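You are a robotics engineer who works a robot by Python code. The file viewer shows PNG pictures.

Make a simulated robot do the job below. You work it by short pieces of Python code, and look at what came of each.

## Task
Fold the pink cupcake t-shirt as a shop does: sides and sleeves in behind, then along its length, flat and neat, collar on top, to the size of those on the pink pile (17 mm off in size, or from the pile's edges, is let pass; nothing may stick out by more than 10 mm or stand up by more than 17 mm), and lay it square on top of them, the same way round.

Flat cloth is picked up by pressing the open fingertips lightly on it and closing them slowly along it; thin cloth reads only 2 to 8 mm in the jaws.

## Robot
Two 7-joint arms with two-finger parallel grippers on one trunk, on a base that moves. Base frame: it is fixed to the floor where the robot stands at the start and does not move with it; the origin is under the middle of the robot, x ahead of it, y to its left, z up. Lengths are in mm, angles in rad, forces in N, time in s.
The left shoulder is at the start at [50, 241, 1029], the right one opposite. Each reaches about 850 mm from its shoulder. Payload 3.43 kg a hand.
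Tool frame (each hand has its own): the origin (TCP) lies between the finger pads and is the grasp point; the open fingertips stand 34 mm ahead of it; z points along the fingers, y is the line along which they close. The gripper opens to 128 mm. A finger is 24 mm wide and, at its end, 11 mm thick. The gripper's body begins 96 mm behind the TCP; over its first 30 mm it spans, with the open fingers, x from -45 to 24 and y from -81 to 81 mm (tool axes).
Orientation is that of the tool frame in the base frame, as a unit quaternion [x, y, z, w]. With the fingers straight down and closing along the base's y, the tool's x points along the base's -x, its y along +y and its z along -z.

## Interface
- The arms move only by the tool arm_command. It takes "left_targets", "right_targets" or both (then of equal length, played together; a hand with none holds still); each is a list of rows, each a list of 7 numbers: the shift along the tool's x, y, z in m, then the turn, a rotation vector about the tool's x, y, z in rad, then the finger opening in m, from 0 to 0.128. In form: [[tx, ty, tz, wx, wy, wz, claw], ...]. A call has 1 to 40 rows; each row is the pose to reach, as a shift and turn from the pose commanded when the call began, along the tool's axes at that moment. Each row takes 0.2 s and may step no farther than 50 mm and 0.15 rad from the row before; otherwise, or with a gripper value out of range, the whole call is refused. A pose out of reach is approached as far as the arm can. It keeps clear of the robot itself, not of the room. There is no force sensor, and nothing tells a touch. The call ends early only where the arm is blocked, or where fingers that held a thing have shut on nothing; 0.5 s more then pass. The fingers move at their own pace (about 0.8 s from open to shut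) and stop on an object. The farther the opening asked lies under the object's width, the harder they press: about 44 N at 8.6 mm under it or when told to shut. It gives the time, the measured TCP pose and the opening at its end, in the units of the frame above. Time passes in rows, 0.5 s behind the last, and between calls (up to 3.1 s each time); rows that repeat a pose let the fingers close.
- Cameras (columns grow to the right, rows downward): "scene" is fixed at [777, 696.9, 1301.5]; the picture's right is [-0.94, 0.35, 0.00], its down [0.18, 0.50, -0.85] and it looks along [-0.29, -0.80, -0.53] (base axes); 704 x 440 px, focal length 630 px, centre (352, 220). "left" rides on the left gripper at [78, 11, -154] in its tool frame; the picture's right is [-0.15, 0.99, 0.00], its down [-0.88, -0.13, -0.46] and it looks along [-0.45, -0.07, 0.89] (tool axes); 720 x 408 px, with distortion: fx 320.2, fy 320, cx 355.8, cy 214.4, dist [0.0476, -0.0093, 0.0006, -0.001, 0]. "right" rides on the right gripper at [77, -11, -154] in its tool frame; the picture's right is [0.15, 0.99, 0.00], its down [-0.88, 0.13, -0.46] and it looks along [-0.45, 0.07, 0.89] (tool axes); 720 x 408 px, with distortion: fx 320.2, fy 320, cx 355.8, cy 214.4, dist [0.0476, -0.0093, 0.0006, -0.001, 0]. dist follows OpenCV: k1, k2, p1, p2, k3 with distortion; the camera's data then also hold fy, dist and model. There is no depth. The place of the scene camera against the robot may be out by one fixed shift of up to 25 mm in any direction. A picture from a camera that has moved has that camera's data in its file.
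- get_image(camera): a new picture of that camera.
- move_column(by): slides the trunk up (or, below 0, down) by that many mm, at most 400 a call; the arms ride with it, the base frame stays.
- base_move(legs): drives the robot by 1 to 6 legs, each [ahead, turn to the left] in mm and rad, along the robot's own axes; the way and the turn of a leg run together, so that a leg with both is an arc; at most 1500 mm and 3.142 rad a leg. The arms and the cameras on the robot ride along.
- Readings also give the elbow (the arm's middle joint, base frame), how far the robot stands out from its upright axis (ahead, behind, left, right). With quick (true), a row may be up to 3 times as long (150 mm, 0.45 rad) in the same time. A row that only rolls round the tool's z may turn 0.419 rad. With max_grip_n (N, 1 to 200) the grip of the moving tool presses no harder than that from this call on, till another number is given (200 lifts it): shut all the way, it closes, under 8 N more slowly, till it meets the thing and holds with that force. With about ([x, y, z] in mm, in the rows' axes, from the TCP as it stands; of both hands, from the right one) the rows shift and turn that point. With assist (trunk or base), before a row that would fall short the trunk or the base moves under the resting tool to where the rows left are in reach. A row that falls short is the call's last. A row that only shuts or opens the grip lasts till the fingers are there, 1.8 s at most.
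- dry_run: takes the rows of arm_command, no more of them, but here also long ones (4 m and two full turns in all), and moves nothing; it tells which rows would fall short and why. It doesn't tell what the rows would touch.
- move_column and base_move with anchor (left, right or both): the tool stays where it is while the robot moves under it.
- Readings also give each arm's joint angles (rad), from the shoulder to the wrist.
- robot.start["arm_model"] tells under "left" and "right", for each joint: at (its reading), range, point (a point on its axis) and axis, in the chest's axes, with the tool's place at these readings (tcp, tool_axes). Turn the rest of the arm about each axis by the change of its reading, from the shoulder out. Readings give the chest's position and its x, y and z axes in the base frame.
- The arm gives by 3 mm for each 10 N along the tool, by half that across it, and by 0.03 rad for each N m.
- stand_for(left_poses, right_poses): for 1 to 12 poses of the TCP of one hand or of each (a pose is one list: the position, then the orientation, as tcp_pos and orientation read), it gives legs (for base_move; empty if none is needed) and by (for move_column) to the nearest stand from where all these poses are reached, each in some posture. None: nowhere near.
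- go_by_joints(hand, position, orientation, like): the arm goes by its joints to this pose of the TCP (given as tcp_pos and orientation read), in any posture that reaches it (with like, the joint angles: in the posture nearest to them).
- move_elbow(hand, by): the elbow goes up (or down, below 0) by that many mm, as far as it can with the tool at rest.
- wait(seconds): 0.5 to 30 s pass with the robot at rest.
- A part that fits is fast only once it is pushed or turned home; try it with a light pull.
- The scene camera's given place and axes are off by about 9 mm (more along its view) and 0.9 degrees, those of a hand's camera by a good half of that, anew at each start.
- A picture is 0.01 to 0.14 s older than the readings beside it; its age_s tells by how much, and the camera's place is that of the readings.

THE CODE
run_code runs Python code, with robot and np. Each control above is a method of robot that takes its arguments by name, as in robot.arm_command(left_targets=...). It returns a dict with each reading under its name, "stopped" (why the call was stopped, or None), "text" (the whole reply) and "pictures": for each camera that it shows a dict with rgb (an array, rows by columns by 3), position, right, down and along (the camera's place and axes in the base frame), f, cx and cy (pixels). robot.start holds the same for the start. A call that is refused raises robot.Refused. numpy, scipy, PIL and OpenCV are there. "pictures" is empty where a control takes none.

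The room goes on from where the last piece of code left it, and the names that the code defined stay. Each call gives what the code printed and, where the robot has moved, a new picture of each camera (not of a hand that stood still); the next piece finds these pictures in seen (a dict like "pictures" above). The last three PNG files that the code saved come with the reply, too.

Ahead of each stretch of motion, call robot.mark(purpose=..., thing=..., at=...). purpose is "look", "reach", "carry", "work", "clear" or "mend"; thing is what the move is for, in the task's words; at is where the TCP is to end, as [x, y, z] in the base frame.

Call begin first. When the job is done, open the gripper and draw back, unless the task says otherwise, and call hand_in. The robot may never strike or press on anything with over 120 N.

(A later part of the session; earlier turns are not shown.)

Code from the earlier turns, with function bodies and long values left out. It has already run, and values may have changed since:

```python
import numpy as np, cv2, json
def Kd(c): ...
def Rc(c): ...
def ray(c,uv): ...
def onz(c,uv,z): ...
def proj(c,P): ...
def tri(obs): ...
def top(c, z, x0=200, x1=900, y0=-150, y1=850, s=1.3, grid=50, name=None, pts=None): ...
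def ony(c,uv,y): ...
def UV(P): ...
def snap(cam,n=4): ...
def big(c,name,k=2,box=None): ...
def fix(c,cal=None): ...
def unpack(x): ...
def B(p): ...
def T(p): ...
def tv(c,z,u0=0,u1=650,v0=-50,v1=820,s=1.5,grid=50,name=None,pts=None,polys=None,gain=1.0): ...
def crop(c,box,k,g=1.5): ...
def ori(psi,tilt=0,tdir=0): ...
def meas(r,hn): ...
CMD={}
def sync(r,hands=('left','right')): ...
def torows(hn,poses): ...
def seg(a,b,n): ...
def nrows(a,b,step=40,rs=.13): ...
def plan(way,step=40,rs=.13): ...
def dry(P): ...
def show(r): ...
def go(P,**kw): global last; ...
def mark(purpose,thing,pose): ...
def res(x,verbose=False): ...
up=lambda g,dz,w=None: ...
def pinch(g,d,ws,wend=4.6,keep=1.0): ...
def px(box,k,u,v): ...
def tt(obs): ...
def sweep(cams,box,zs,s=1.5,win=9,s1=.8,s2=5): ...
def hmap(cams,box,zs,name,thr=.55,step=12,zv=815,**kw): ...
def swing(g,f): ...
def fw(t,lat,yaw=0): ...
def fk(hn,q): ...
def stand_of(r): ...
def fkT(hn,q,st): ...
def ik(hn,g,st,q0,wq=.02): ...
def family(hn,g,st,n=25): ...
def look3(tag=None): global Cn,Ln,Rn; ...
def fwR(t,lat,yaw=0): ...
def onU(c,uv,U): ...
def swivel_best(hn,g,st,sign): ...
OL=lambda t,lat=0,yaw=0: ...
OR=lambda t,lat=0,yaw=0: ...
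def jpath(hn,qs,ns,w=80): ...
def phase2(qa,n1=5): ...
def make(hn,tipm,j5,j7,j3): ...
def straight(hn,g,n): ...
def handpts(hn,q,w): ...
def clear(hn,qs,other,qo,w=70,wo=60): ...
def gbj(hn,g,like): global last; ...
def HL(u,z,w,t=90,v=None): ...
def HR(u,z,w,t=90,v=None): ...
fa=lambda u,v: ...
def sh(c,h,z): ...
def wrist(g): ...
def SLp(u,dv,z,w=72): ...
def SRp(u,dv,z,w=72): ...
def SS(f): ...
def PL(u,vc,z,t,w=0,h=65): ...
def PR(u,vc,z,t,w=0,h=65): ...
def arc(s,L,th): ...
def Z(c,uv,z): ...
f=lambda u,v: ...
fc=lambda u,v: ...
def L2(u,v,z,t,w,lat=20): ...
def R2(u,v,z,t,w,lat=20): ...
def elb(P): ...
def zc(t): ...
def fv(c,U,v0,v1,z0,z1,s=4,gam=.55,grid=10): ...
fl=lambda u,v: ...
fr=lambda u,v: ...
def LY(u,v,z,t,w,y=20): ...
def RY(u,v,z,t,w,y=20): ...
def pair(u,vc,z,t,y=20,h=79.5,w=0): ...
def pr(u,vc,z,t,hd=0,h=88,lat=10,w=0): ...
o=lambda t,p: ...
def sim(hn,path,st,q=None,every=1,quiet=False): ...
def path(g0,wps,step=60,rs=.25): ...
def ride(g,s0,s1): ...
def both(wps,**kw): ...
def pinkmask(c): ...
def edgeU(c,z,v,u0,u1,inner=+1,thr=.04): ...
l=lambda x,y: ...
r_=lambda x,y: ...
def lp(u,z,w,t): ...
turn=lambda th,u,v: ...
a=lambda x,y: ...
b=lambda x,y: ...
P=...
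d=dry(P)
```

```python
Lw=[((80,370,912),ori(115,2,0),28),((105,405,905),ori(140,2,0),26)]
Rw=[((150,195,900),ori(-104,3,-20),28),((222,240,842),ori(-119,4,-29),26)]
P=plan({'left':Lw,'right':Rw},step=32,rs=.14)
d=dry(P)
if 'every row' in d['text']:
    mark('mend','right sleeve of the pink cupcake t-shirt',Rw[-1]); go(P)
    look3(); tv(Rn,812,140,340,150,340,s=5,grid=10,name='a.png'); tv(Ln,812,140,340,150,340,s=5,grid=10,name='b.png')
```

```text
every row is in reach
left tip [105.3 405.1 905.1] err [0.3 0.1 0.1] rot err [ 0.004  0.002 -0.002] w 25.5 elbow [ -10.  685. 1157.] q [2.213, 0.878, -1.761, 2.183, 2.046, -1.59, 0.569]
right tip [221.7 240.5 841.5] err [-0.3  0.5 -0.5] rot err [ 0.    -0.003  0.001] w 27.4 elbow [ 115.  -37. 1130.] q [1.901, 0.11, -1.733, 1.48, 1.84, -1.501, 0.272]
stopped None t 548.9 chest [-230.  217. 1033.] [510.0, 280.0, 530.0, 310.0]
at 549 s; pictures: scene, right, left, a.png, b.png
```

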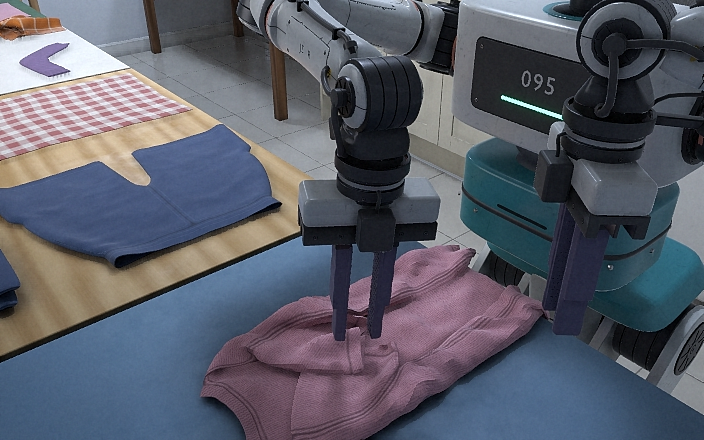

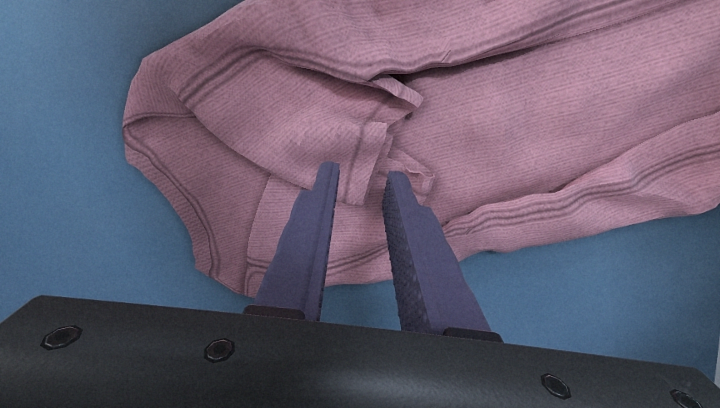

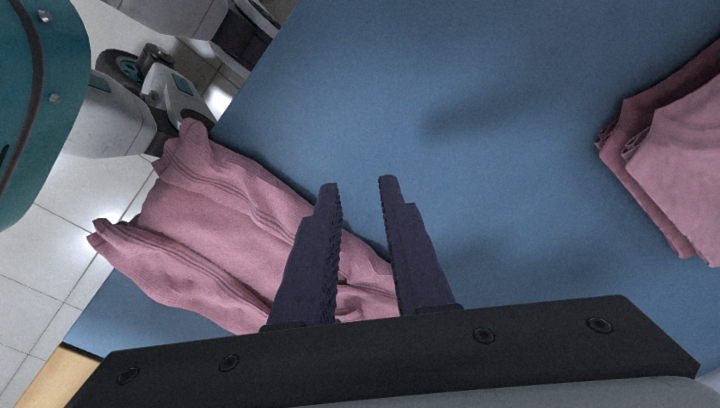

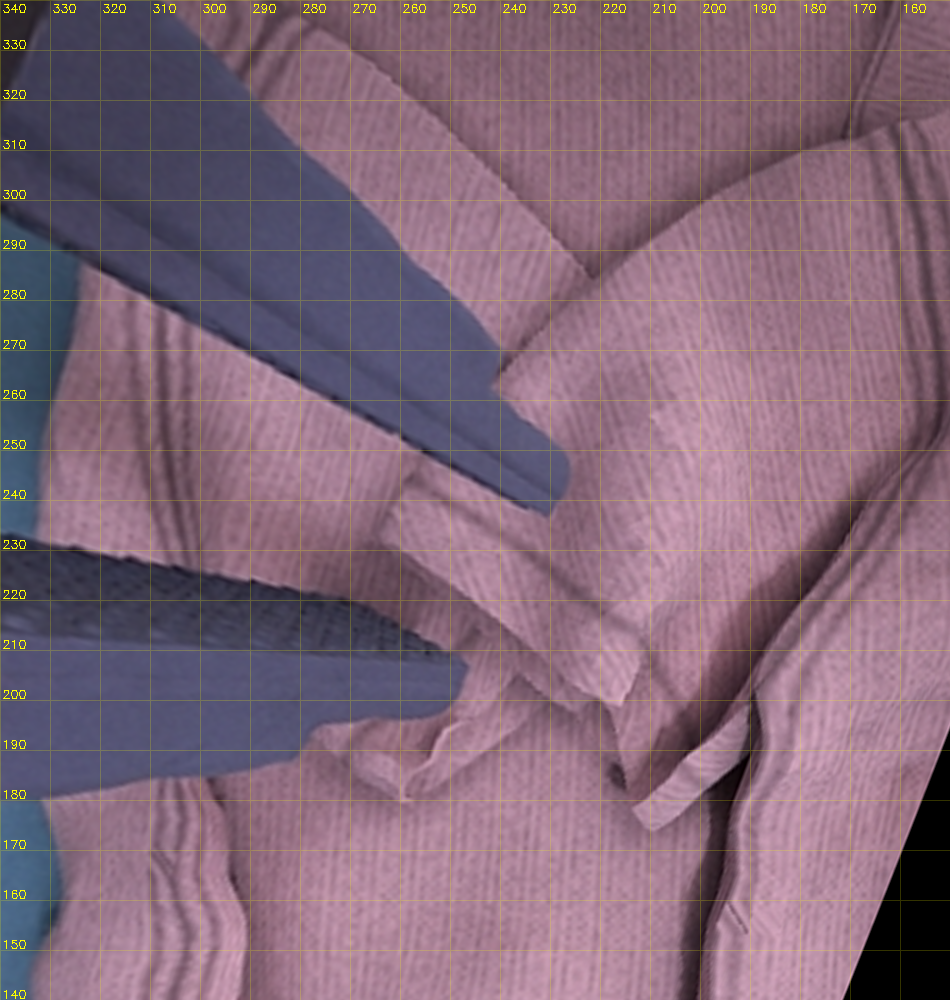

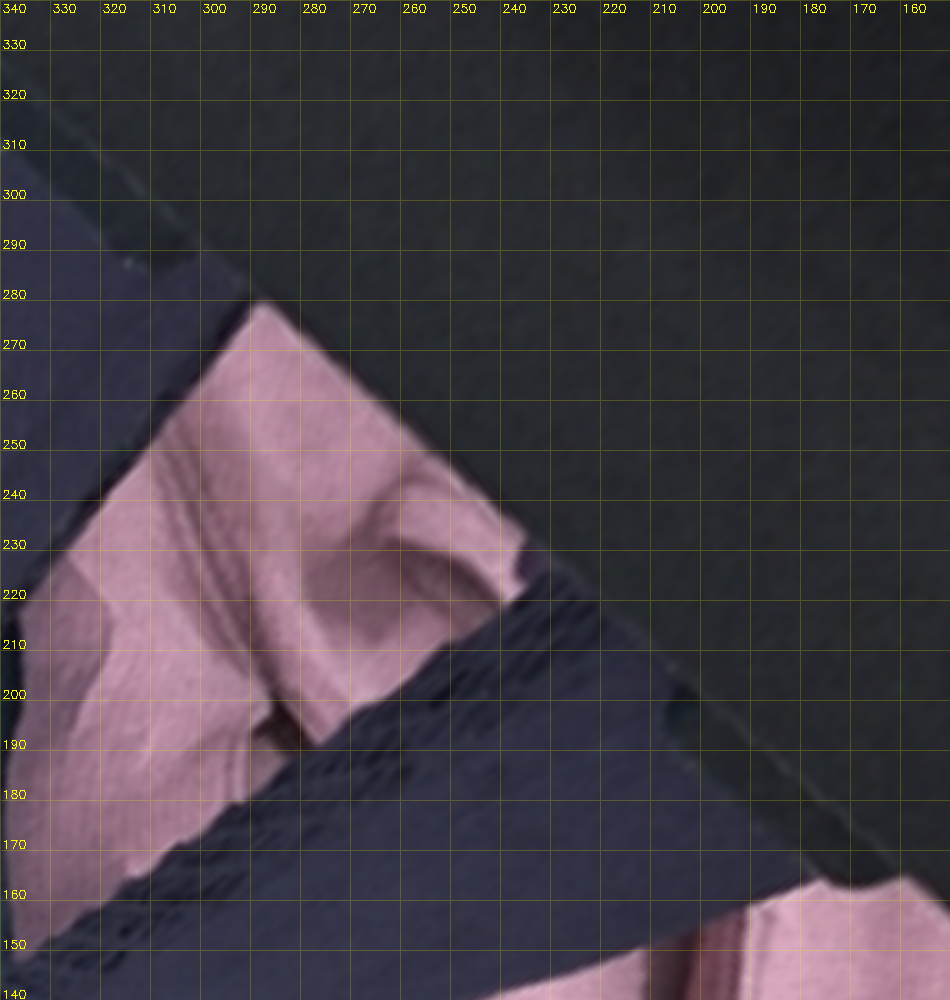

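```python
gR=(np.array([221,240.3,806.9]),ori(-119,4,-29),26)
nR=np.array([np.cos(np.radians(151)),np.sin(np.radians(151)),0])
P=plan({'right':[up(gR,9),gR,gR]},step=[18,5,5])
prr=pinch(gR,nR,[22,18,14,10,0,0,0],wend=3.6)
prr=[up(g,dz) for g,dz in zip(prr,[.2,.4,.7,1.0,1.2,1.2,1.2])]
g=prr[-1]
P['right']+=prr+[up(g,7),(g[0]+[3,-4,17],g[1],0),(g[0]+[8,-14,30],g[1],0)]
d=dry(P)
if 'every row' in d['text']:
    mark('mend','right sleeve of the pink cupcake t-shirt',gR); go(P)
    look3(); big(Rn,'a.png',3,(120,20,560,320)); big(Cn,'c.png',4,(190,260,480,440))
```

```text
every row is in reach
left tip [105.2 404.9 905.1] err [ 0.2 -0.1  0.1] rot err [ 0.004  0.002 -0.002] w 25.5 elbow [ -10.  685. 1157.] q [2.211, 0.878, -1.761, 2.183, 2.046, -1.59, 0.567]
right tip [218.3 232.1 837.9] err [-0.9  0.3 -0.2] rot err [0.003 0.    0.   ] w 2.9 elbow [ 115.  -46. 1129.] q [1.897, 0.141, -1.737, 1.52, 1.834, -1.492, 0.283]
stopped None t 552.3 chest [-230.  217. 1033.] [510.0, 280.0, 530.0, 320.0]
at 552 s; pictures: scene, right, a.png, c.png
```

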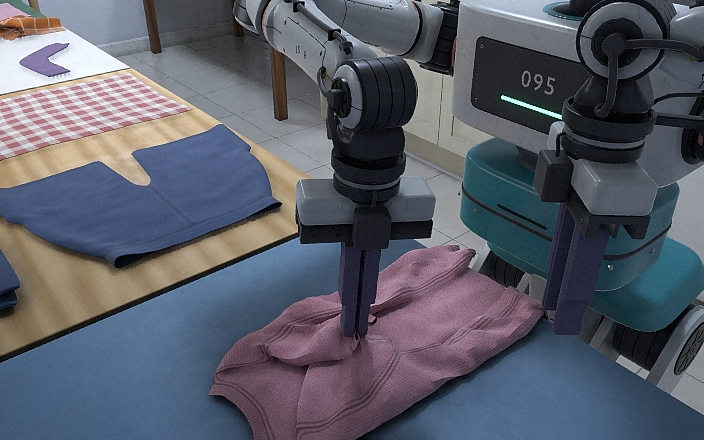

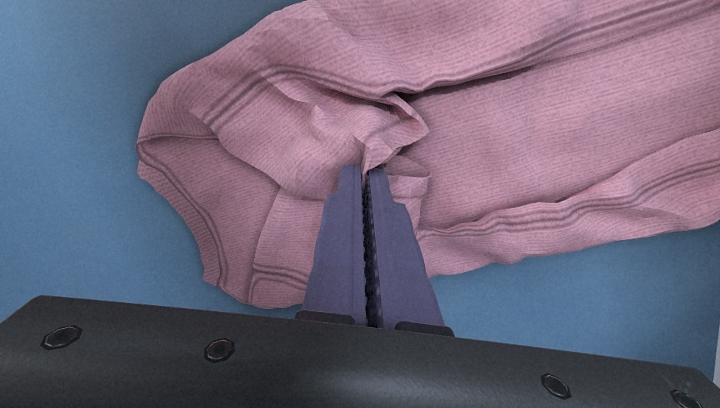

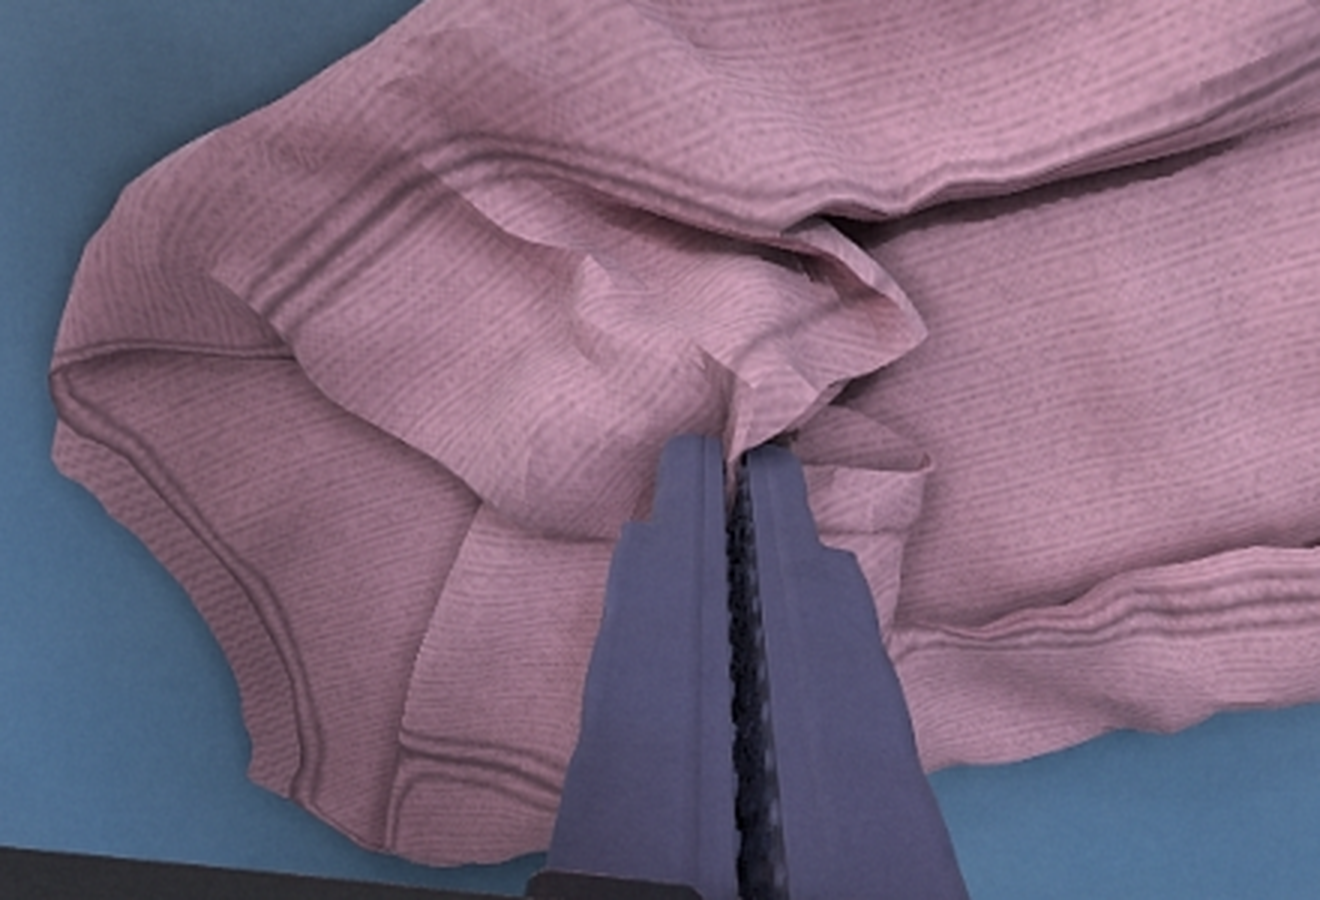

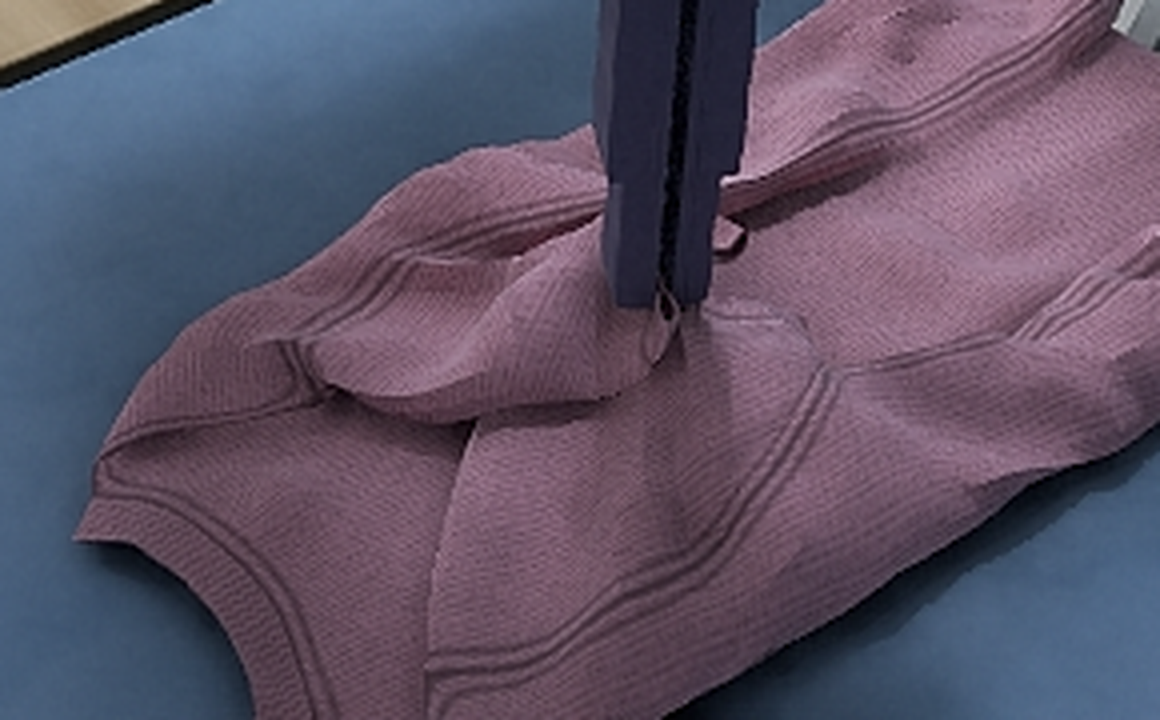

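```python
Rw=[((238,198,876),ori(-125,3,90),0),((254,148,900),ori(-130,8,90),0),((262,95,897),ori(-135,14,90),0),((265,45,868),ori(-135,20,90),0)]
Lw=[((110,400,905),ori(140,2,0),26),((135,370,903),ori(142,2,20),26),((175,305,890),ori(144,3,50),26),((222,243,850),ori(145,4,55),26)]
P=plan({'left':Lw,'right':Rw},step=24,rs=.14)
d=dry(P)
if 'every row' in d['text']:
    mark('mend','right sleeve of the pink cupcake t-shirt',Rw[-1]); go(P)
    look3(); tv(Ln,808,140,400,100,350,s=4,grid=10,name='a.png'); big(Cn,'c.png',4,(160,230,480,440)); tv(Rn,808,100,400,20,350,s=3,grid=20,name='b.png')
```

```text
every row is in reach
left tip [221.5 243.2 849.9] err [-0.5  0.2 -0.1] rot err [-0.     0.006 -0.004] w 25.5 elbow [ 101.  505. 1153.] q [1.984, 0.209, -1.824, 1.548, 1.932, -1.477, 0.642]
right tip [264.8  45.7 868. ] err [-0.2  0.7  0. ] rot err [-0.004 -0.007  0.001] w 2.9 elbow [  37. -241. 1088.] q [1.826, 0.841, -1.653, 1.609, 1.988, -1.424, -0.019]
stopped None t 555.6 chest [-230.  217. 1034.] [560.0, 280.0, 350.0, 520.0]
at 556 s; pictures: scene, right, left, a.png, c.png, b.png
```

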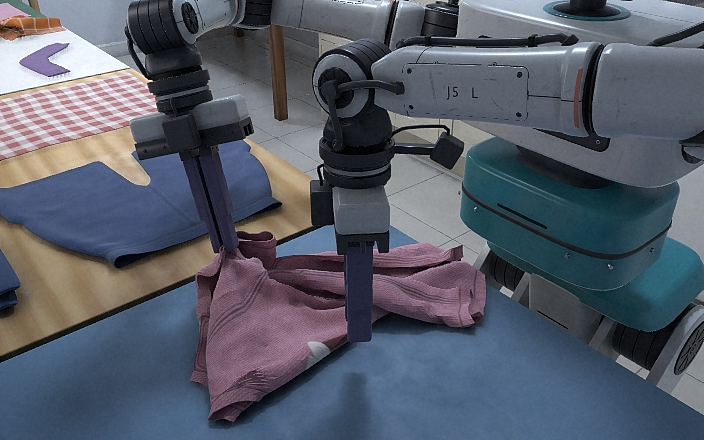

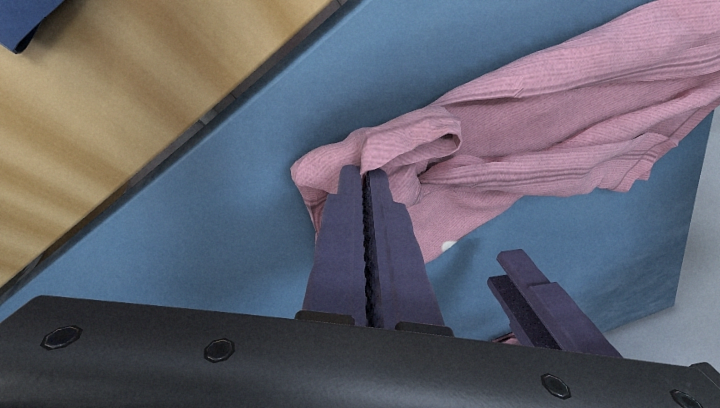

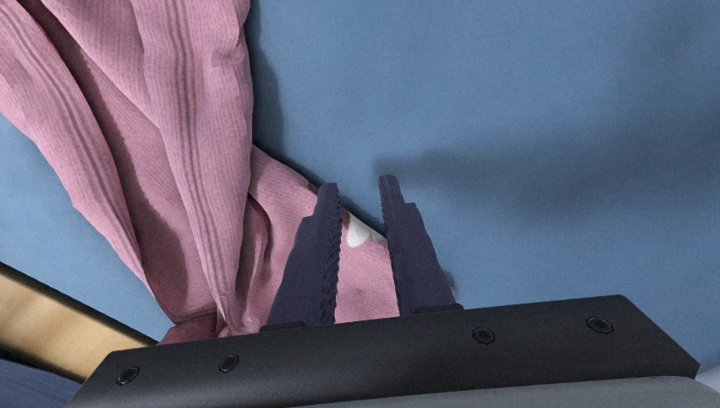

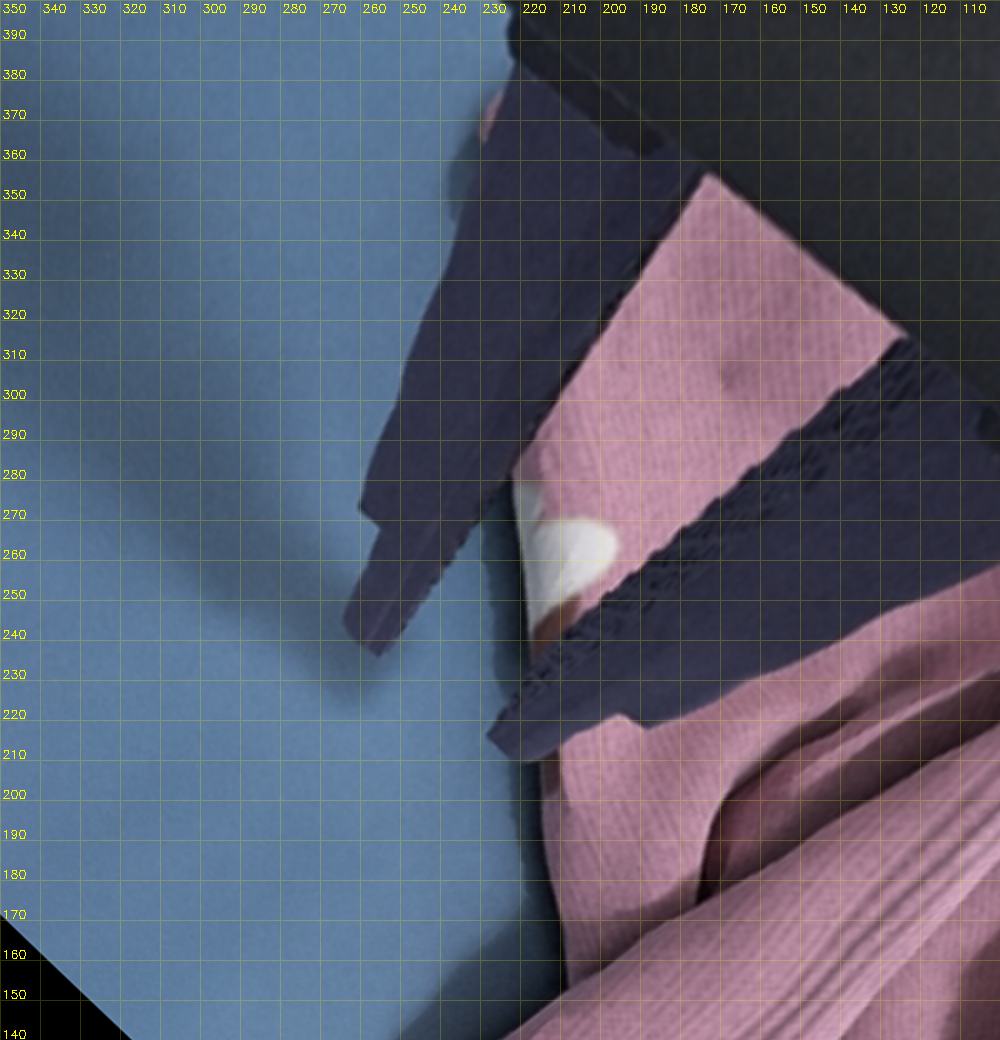

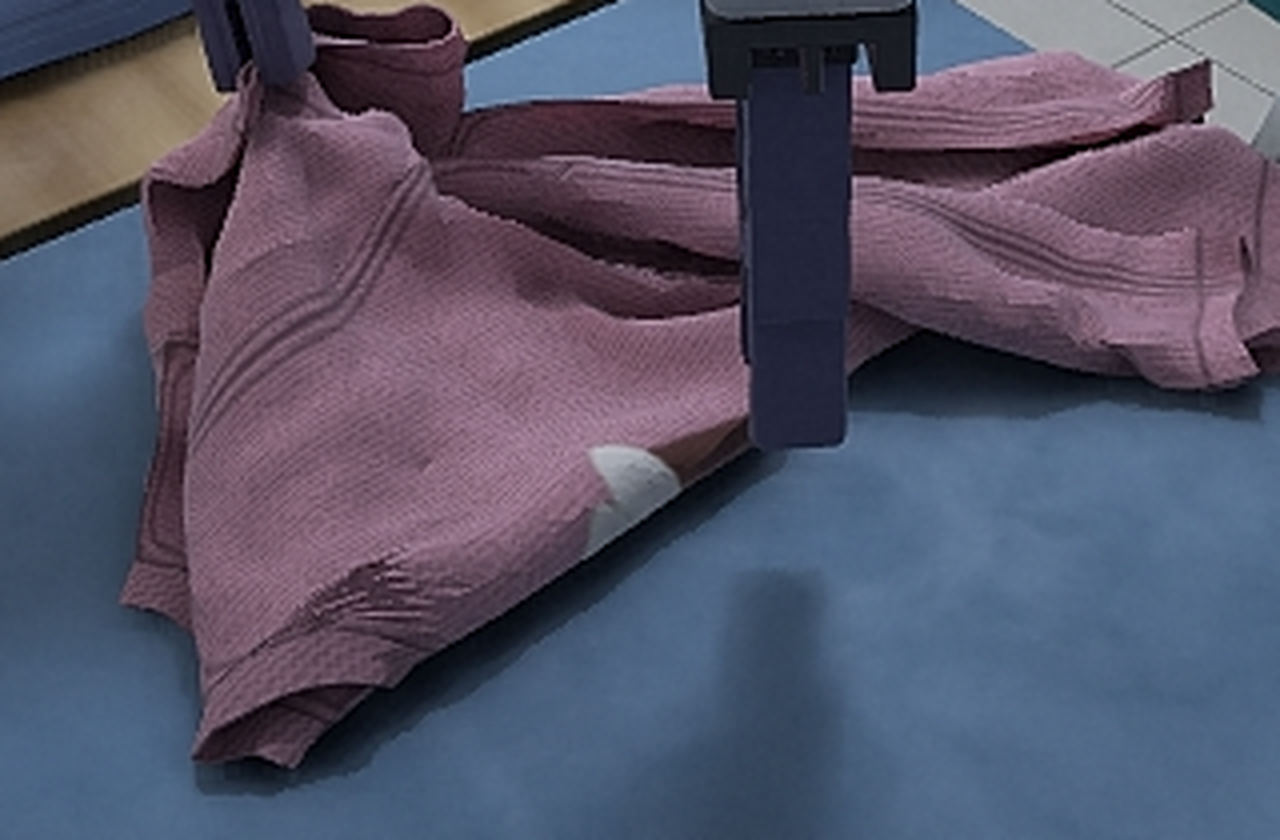

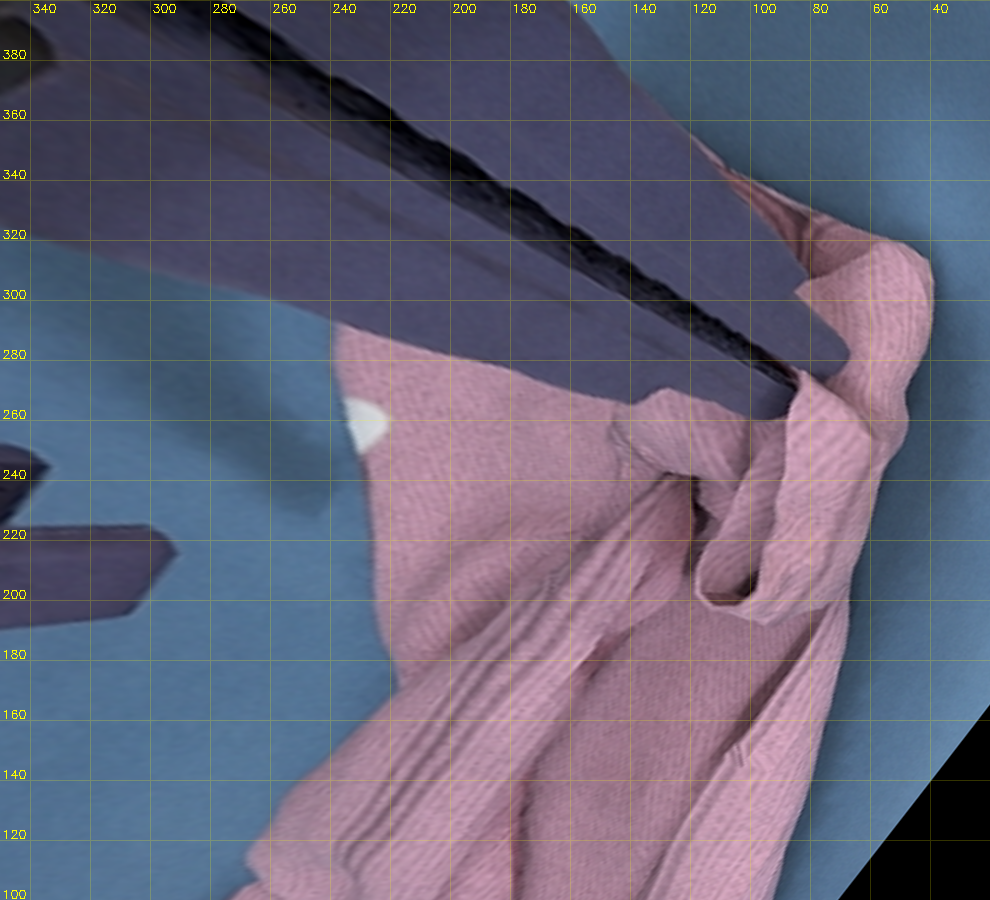

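```python
oP=ori(120,8,-90); oR=ori(-135,20,90)
Lw=[((255,205,840),oP,10),((268,190,818),oP,10),((268,190,803.8),oP,10),((268,190,803.3),oP,10)]
Rw=[((265,42,860),oR,0),((265,42,852),oR,0),((265,42,848),oR,0),((265,42,848),oR,0)]
P=plan({'left':Lw,'right':Rw},step=[22,12,6,5],rs=.14)
d=dry(P)
if 'every row' in d['text']:
    mark('mend','left sleeve of the pink cupcake t-shirt',Lw[-1]); r=go(P)
    if not r['stopped']:
        P=plan({'left':[Lw[-1],Lw[-1],((268,250,803.3),oP,10)],'right':[Rw[-1]]*3},step=7)
        r=go(P,max_grip_n=2)
    look3(); big(Cn,'c.png',4,(160,230,520,440)); big(Rn,'a.png',3,(220,60,660,320))
```

```text
every row is in reach
left tip [268.1 190.  805.9] err [0.1 0.  2.6] rot err [0.    0.002 0.002] w 10.2 elbow [ 121.  489. 1095.] q [1.785, 0.155, -1.758, 1.312, 1.88, -1.356, 0.066]
right tip [264.7  42.6 847.9] err [-0.3  0.6 -0.1] rot err [ 0.001 -0.002  0.003] w 2.9 elbow [  36. -243. 1078.] q [1.787, 0.853, -1.66, 1.616, 1.969, -1.396, -0.035]
stopped None t 558.4 chest [-231.  217. 1033.] [570.0, 280.0, 340.0, 530.0]
left tip [268.2 249.5 803.5] err [ 0.2 -0.5  0.2] rot err [-0.003  0.001  0.   ] w 10.2 elbow [ 111.  542. 1096.] q [1.796, 0.332, -1.775, 1.45, 1.869, -1.346, 0.023]
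right tip [264.8  42.8 848.2] err [-0.2  0.8  0.2] rot err [ 0.002 -0.004  0.003] w 4.1 elbow [  36. -244. 1079.] q [1.785, 0.855, -1.658, 1.62, 1.967, -1.395, -0.035]
stopped None t 561.3 chest [-230.  217. 1034.] [570.0, 280.0, 390.0, 530.0]
at 562 s; pictures: scene, right, left, c.png, a.png
```

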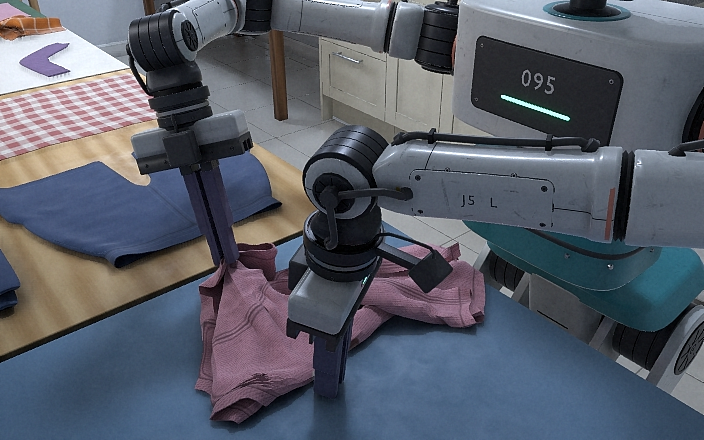

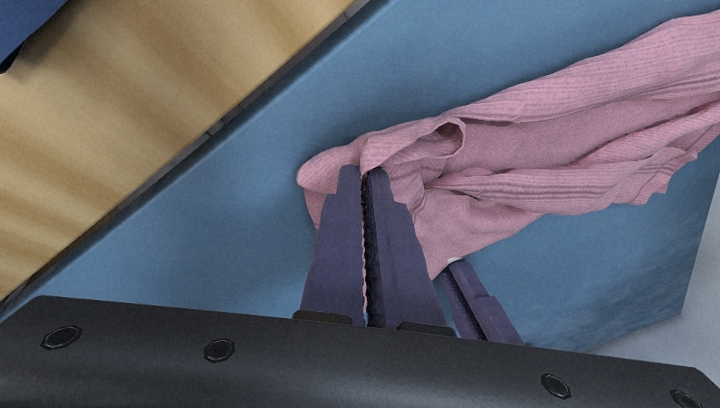

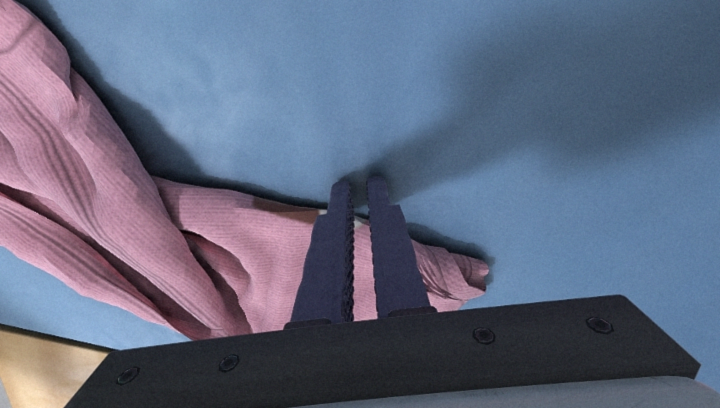

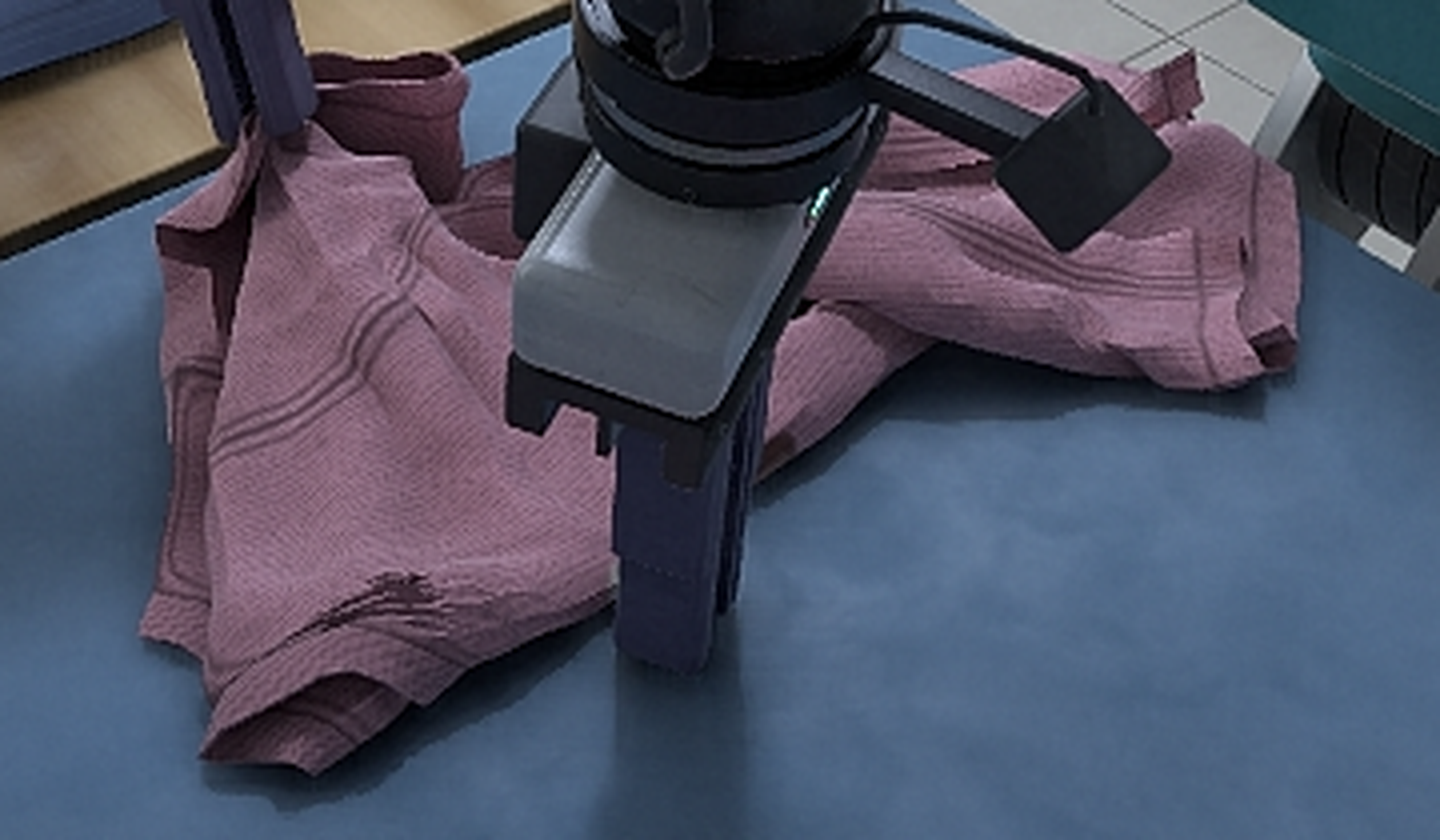

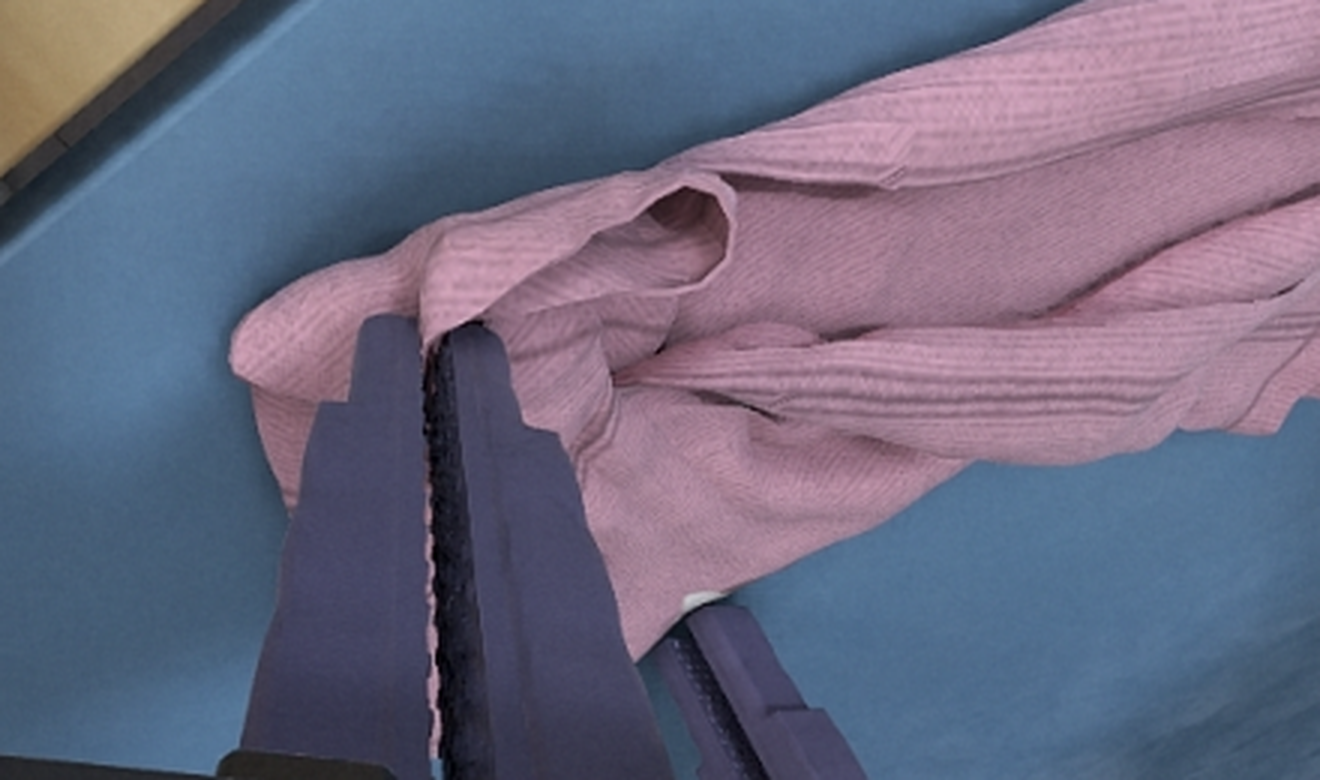

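```python
look3()
import inspect
print(CMD)
```

```text
{'left': (array([268. , 250. , 803.3]), Rotation.from_matrix(array([[-5.00000000e-01,  8.66025404e-01,  1.38777878e-17],
                            [ 8.57597304e-01,  4.95134034e-01, -1.39173101e-01],
                            [-1.20527441e-01, -6.95865505e-02, -9.90268069e-01]])), np.float64(10.0)), 'right': (array([265.,  42., 848.]), Rotation.from_matrix(array([[-0.70710678, -0.70710678,  0.        ],
                            [-0.66446302,  0.66446302,  0.34202014],
                            [-0.24184476,  0.24184476, -0.93969262]])), np.float64(0.0))}
at 562 s; pictures: none, as the robot has not moved
```

```python
big(Ln,'a.png',2);big(Rn,'b.png',2);big(Cn,'c.png',2)
```

```text
at 562 s; pictures: a.png, b.png, c.png
```

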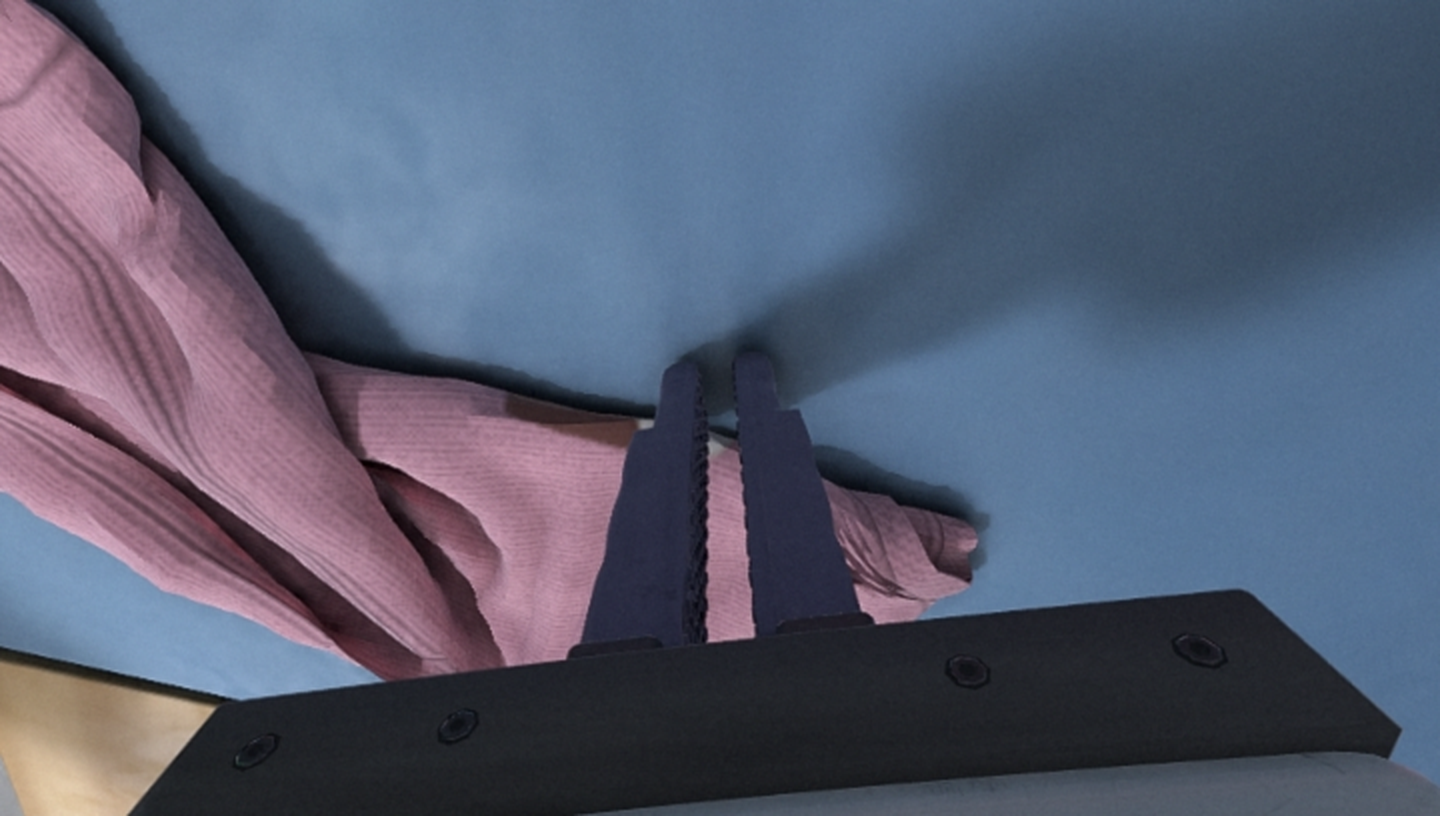

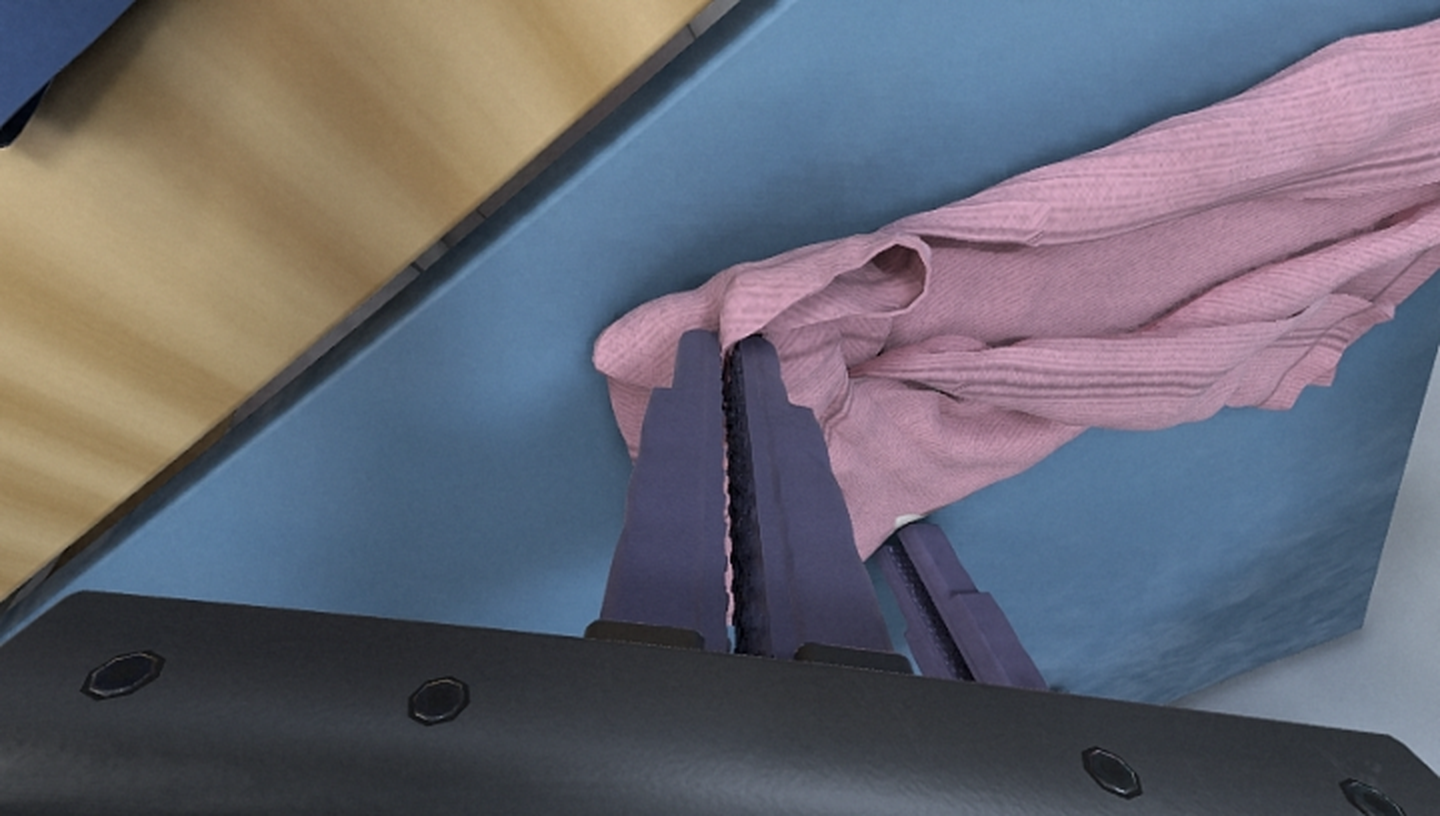

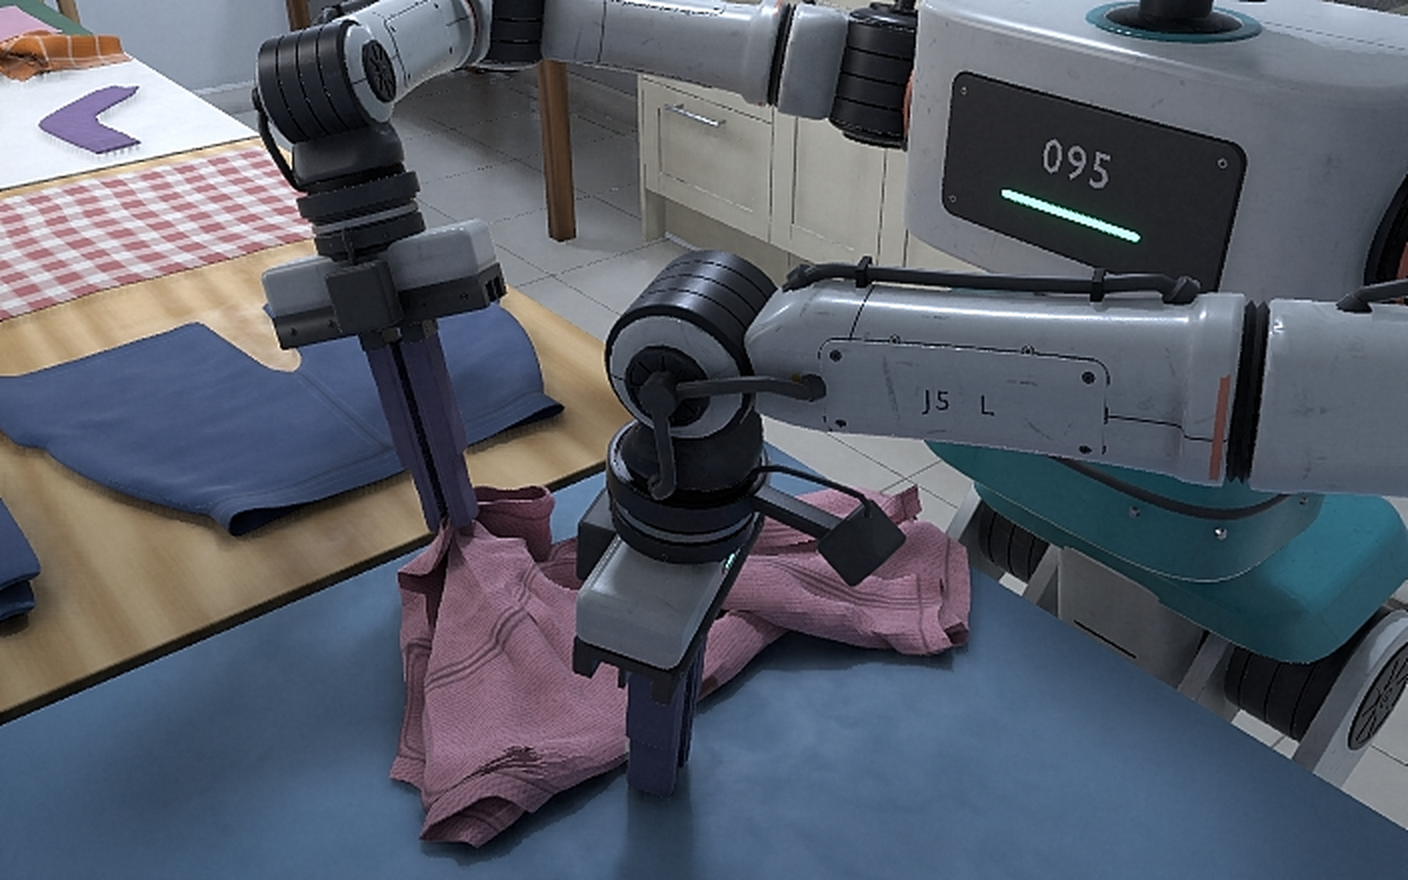

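```python
big(Cn,'a.png',5,(180,220,400,430));big(Rn,'b.png',5,(280,90,520,300));big(Cn,'c.png',6,(330,220,510,360))
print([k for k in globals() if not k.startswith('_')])
```

```text
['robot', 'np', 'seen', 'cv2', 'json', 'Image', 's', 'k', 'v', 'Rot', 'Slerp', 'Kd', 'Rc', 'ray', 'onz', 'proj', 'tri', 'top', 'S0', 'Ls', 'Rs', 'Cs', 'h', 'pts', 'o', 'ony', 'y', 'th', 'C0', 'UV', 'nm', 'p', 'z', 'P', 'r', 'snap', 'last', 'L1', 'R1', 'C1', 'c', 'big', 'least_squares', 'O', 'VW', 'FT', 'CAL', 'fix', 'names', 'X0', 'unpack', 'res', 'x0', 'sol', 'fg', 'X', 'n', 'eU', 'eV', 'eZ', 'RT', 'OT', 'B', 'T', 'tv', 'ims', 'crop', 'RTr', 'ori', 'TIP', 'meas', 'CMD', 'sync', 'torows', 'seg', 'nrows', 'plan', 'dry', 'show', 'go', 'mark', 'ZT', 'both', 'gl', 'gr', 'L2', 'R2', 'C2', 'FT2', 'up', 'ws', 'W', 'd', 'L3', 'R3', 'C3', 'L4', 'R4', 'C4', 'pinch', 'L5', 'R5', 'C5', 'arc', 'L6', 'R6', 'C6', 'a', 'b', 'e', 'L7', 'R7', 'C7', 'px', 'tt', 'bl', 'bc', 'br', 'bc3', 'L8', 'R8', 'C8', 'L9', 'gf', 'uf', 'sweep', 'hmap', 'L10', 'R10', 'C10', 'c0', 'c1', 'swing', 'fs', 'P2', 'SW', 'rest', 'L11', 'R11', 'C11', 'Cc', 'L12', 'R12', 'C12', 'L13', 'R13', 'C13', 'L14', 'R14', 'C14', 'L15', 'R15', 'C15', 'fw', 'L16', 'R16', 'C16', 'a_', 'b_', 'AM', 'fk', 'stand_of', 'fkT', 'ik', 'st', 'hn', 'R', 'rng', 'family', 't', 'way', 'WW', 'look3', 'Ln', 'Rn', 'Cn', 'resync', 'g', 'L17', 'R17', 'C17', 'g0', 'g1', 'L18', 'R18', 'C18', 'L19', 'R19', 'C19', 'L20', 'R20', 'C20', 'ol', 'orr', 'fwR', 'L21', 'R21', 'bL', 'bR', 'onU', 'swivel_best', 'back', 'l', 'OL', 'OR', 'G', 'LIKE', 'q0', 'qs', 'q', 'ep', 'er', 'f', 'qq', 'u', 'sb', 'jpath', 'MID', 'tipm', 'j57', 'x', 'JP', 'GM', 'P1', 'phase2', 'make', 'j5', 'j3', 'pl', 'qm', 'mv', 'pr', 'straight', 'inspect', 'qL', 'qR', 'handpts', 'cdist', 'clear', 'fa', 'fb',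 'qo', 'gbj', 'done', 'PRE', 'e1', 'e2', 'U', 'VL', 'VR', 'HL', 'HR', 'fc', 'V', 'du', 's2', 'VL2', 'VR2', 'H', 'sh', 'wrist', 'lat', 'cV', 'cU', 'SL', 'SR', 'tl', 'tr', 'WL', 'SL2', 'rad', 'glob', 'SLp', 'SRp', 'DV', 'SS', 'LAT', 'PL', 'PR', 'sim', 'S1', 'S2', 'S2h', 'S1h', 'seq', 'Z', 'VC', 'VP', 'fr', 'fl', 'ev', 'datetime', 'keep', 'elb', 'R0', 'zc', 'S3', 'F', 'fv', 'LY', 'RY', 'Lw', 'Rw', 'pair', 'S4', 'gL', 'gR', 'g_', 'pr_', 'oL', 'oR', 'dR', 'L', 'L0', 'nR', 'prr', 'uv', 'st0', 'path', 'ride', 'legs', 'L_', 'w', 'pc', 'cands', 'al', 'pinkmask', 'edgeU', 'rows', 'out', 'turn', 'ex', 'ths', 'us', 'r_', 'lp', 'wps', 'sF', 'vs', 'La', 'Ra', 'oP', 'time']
at 562 s; pictures: a.png, b.png, c.png
```

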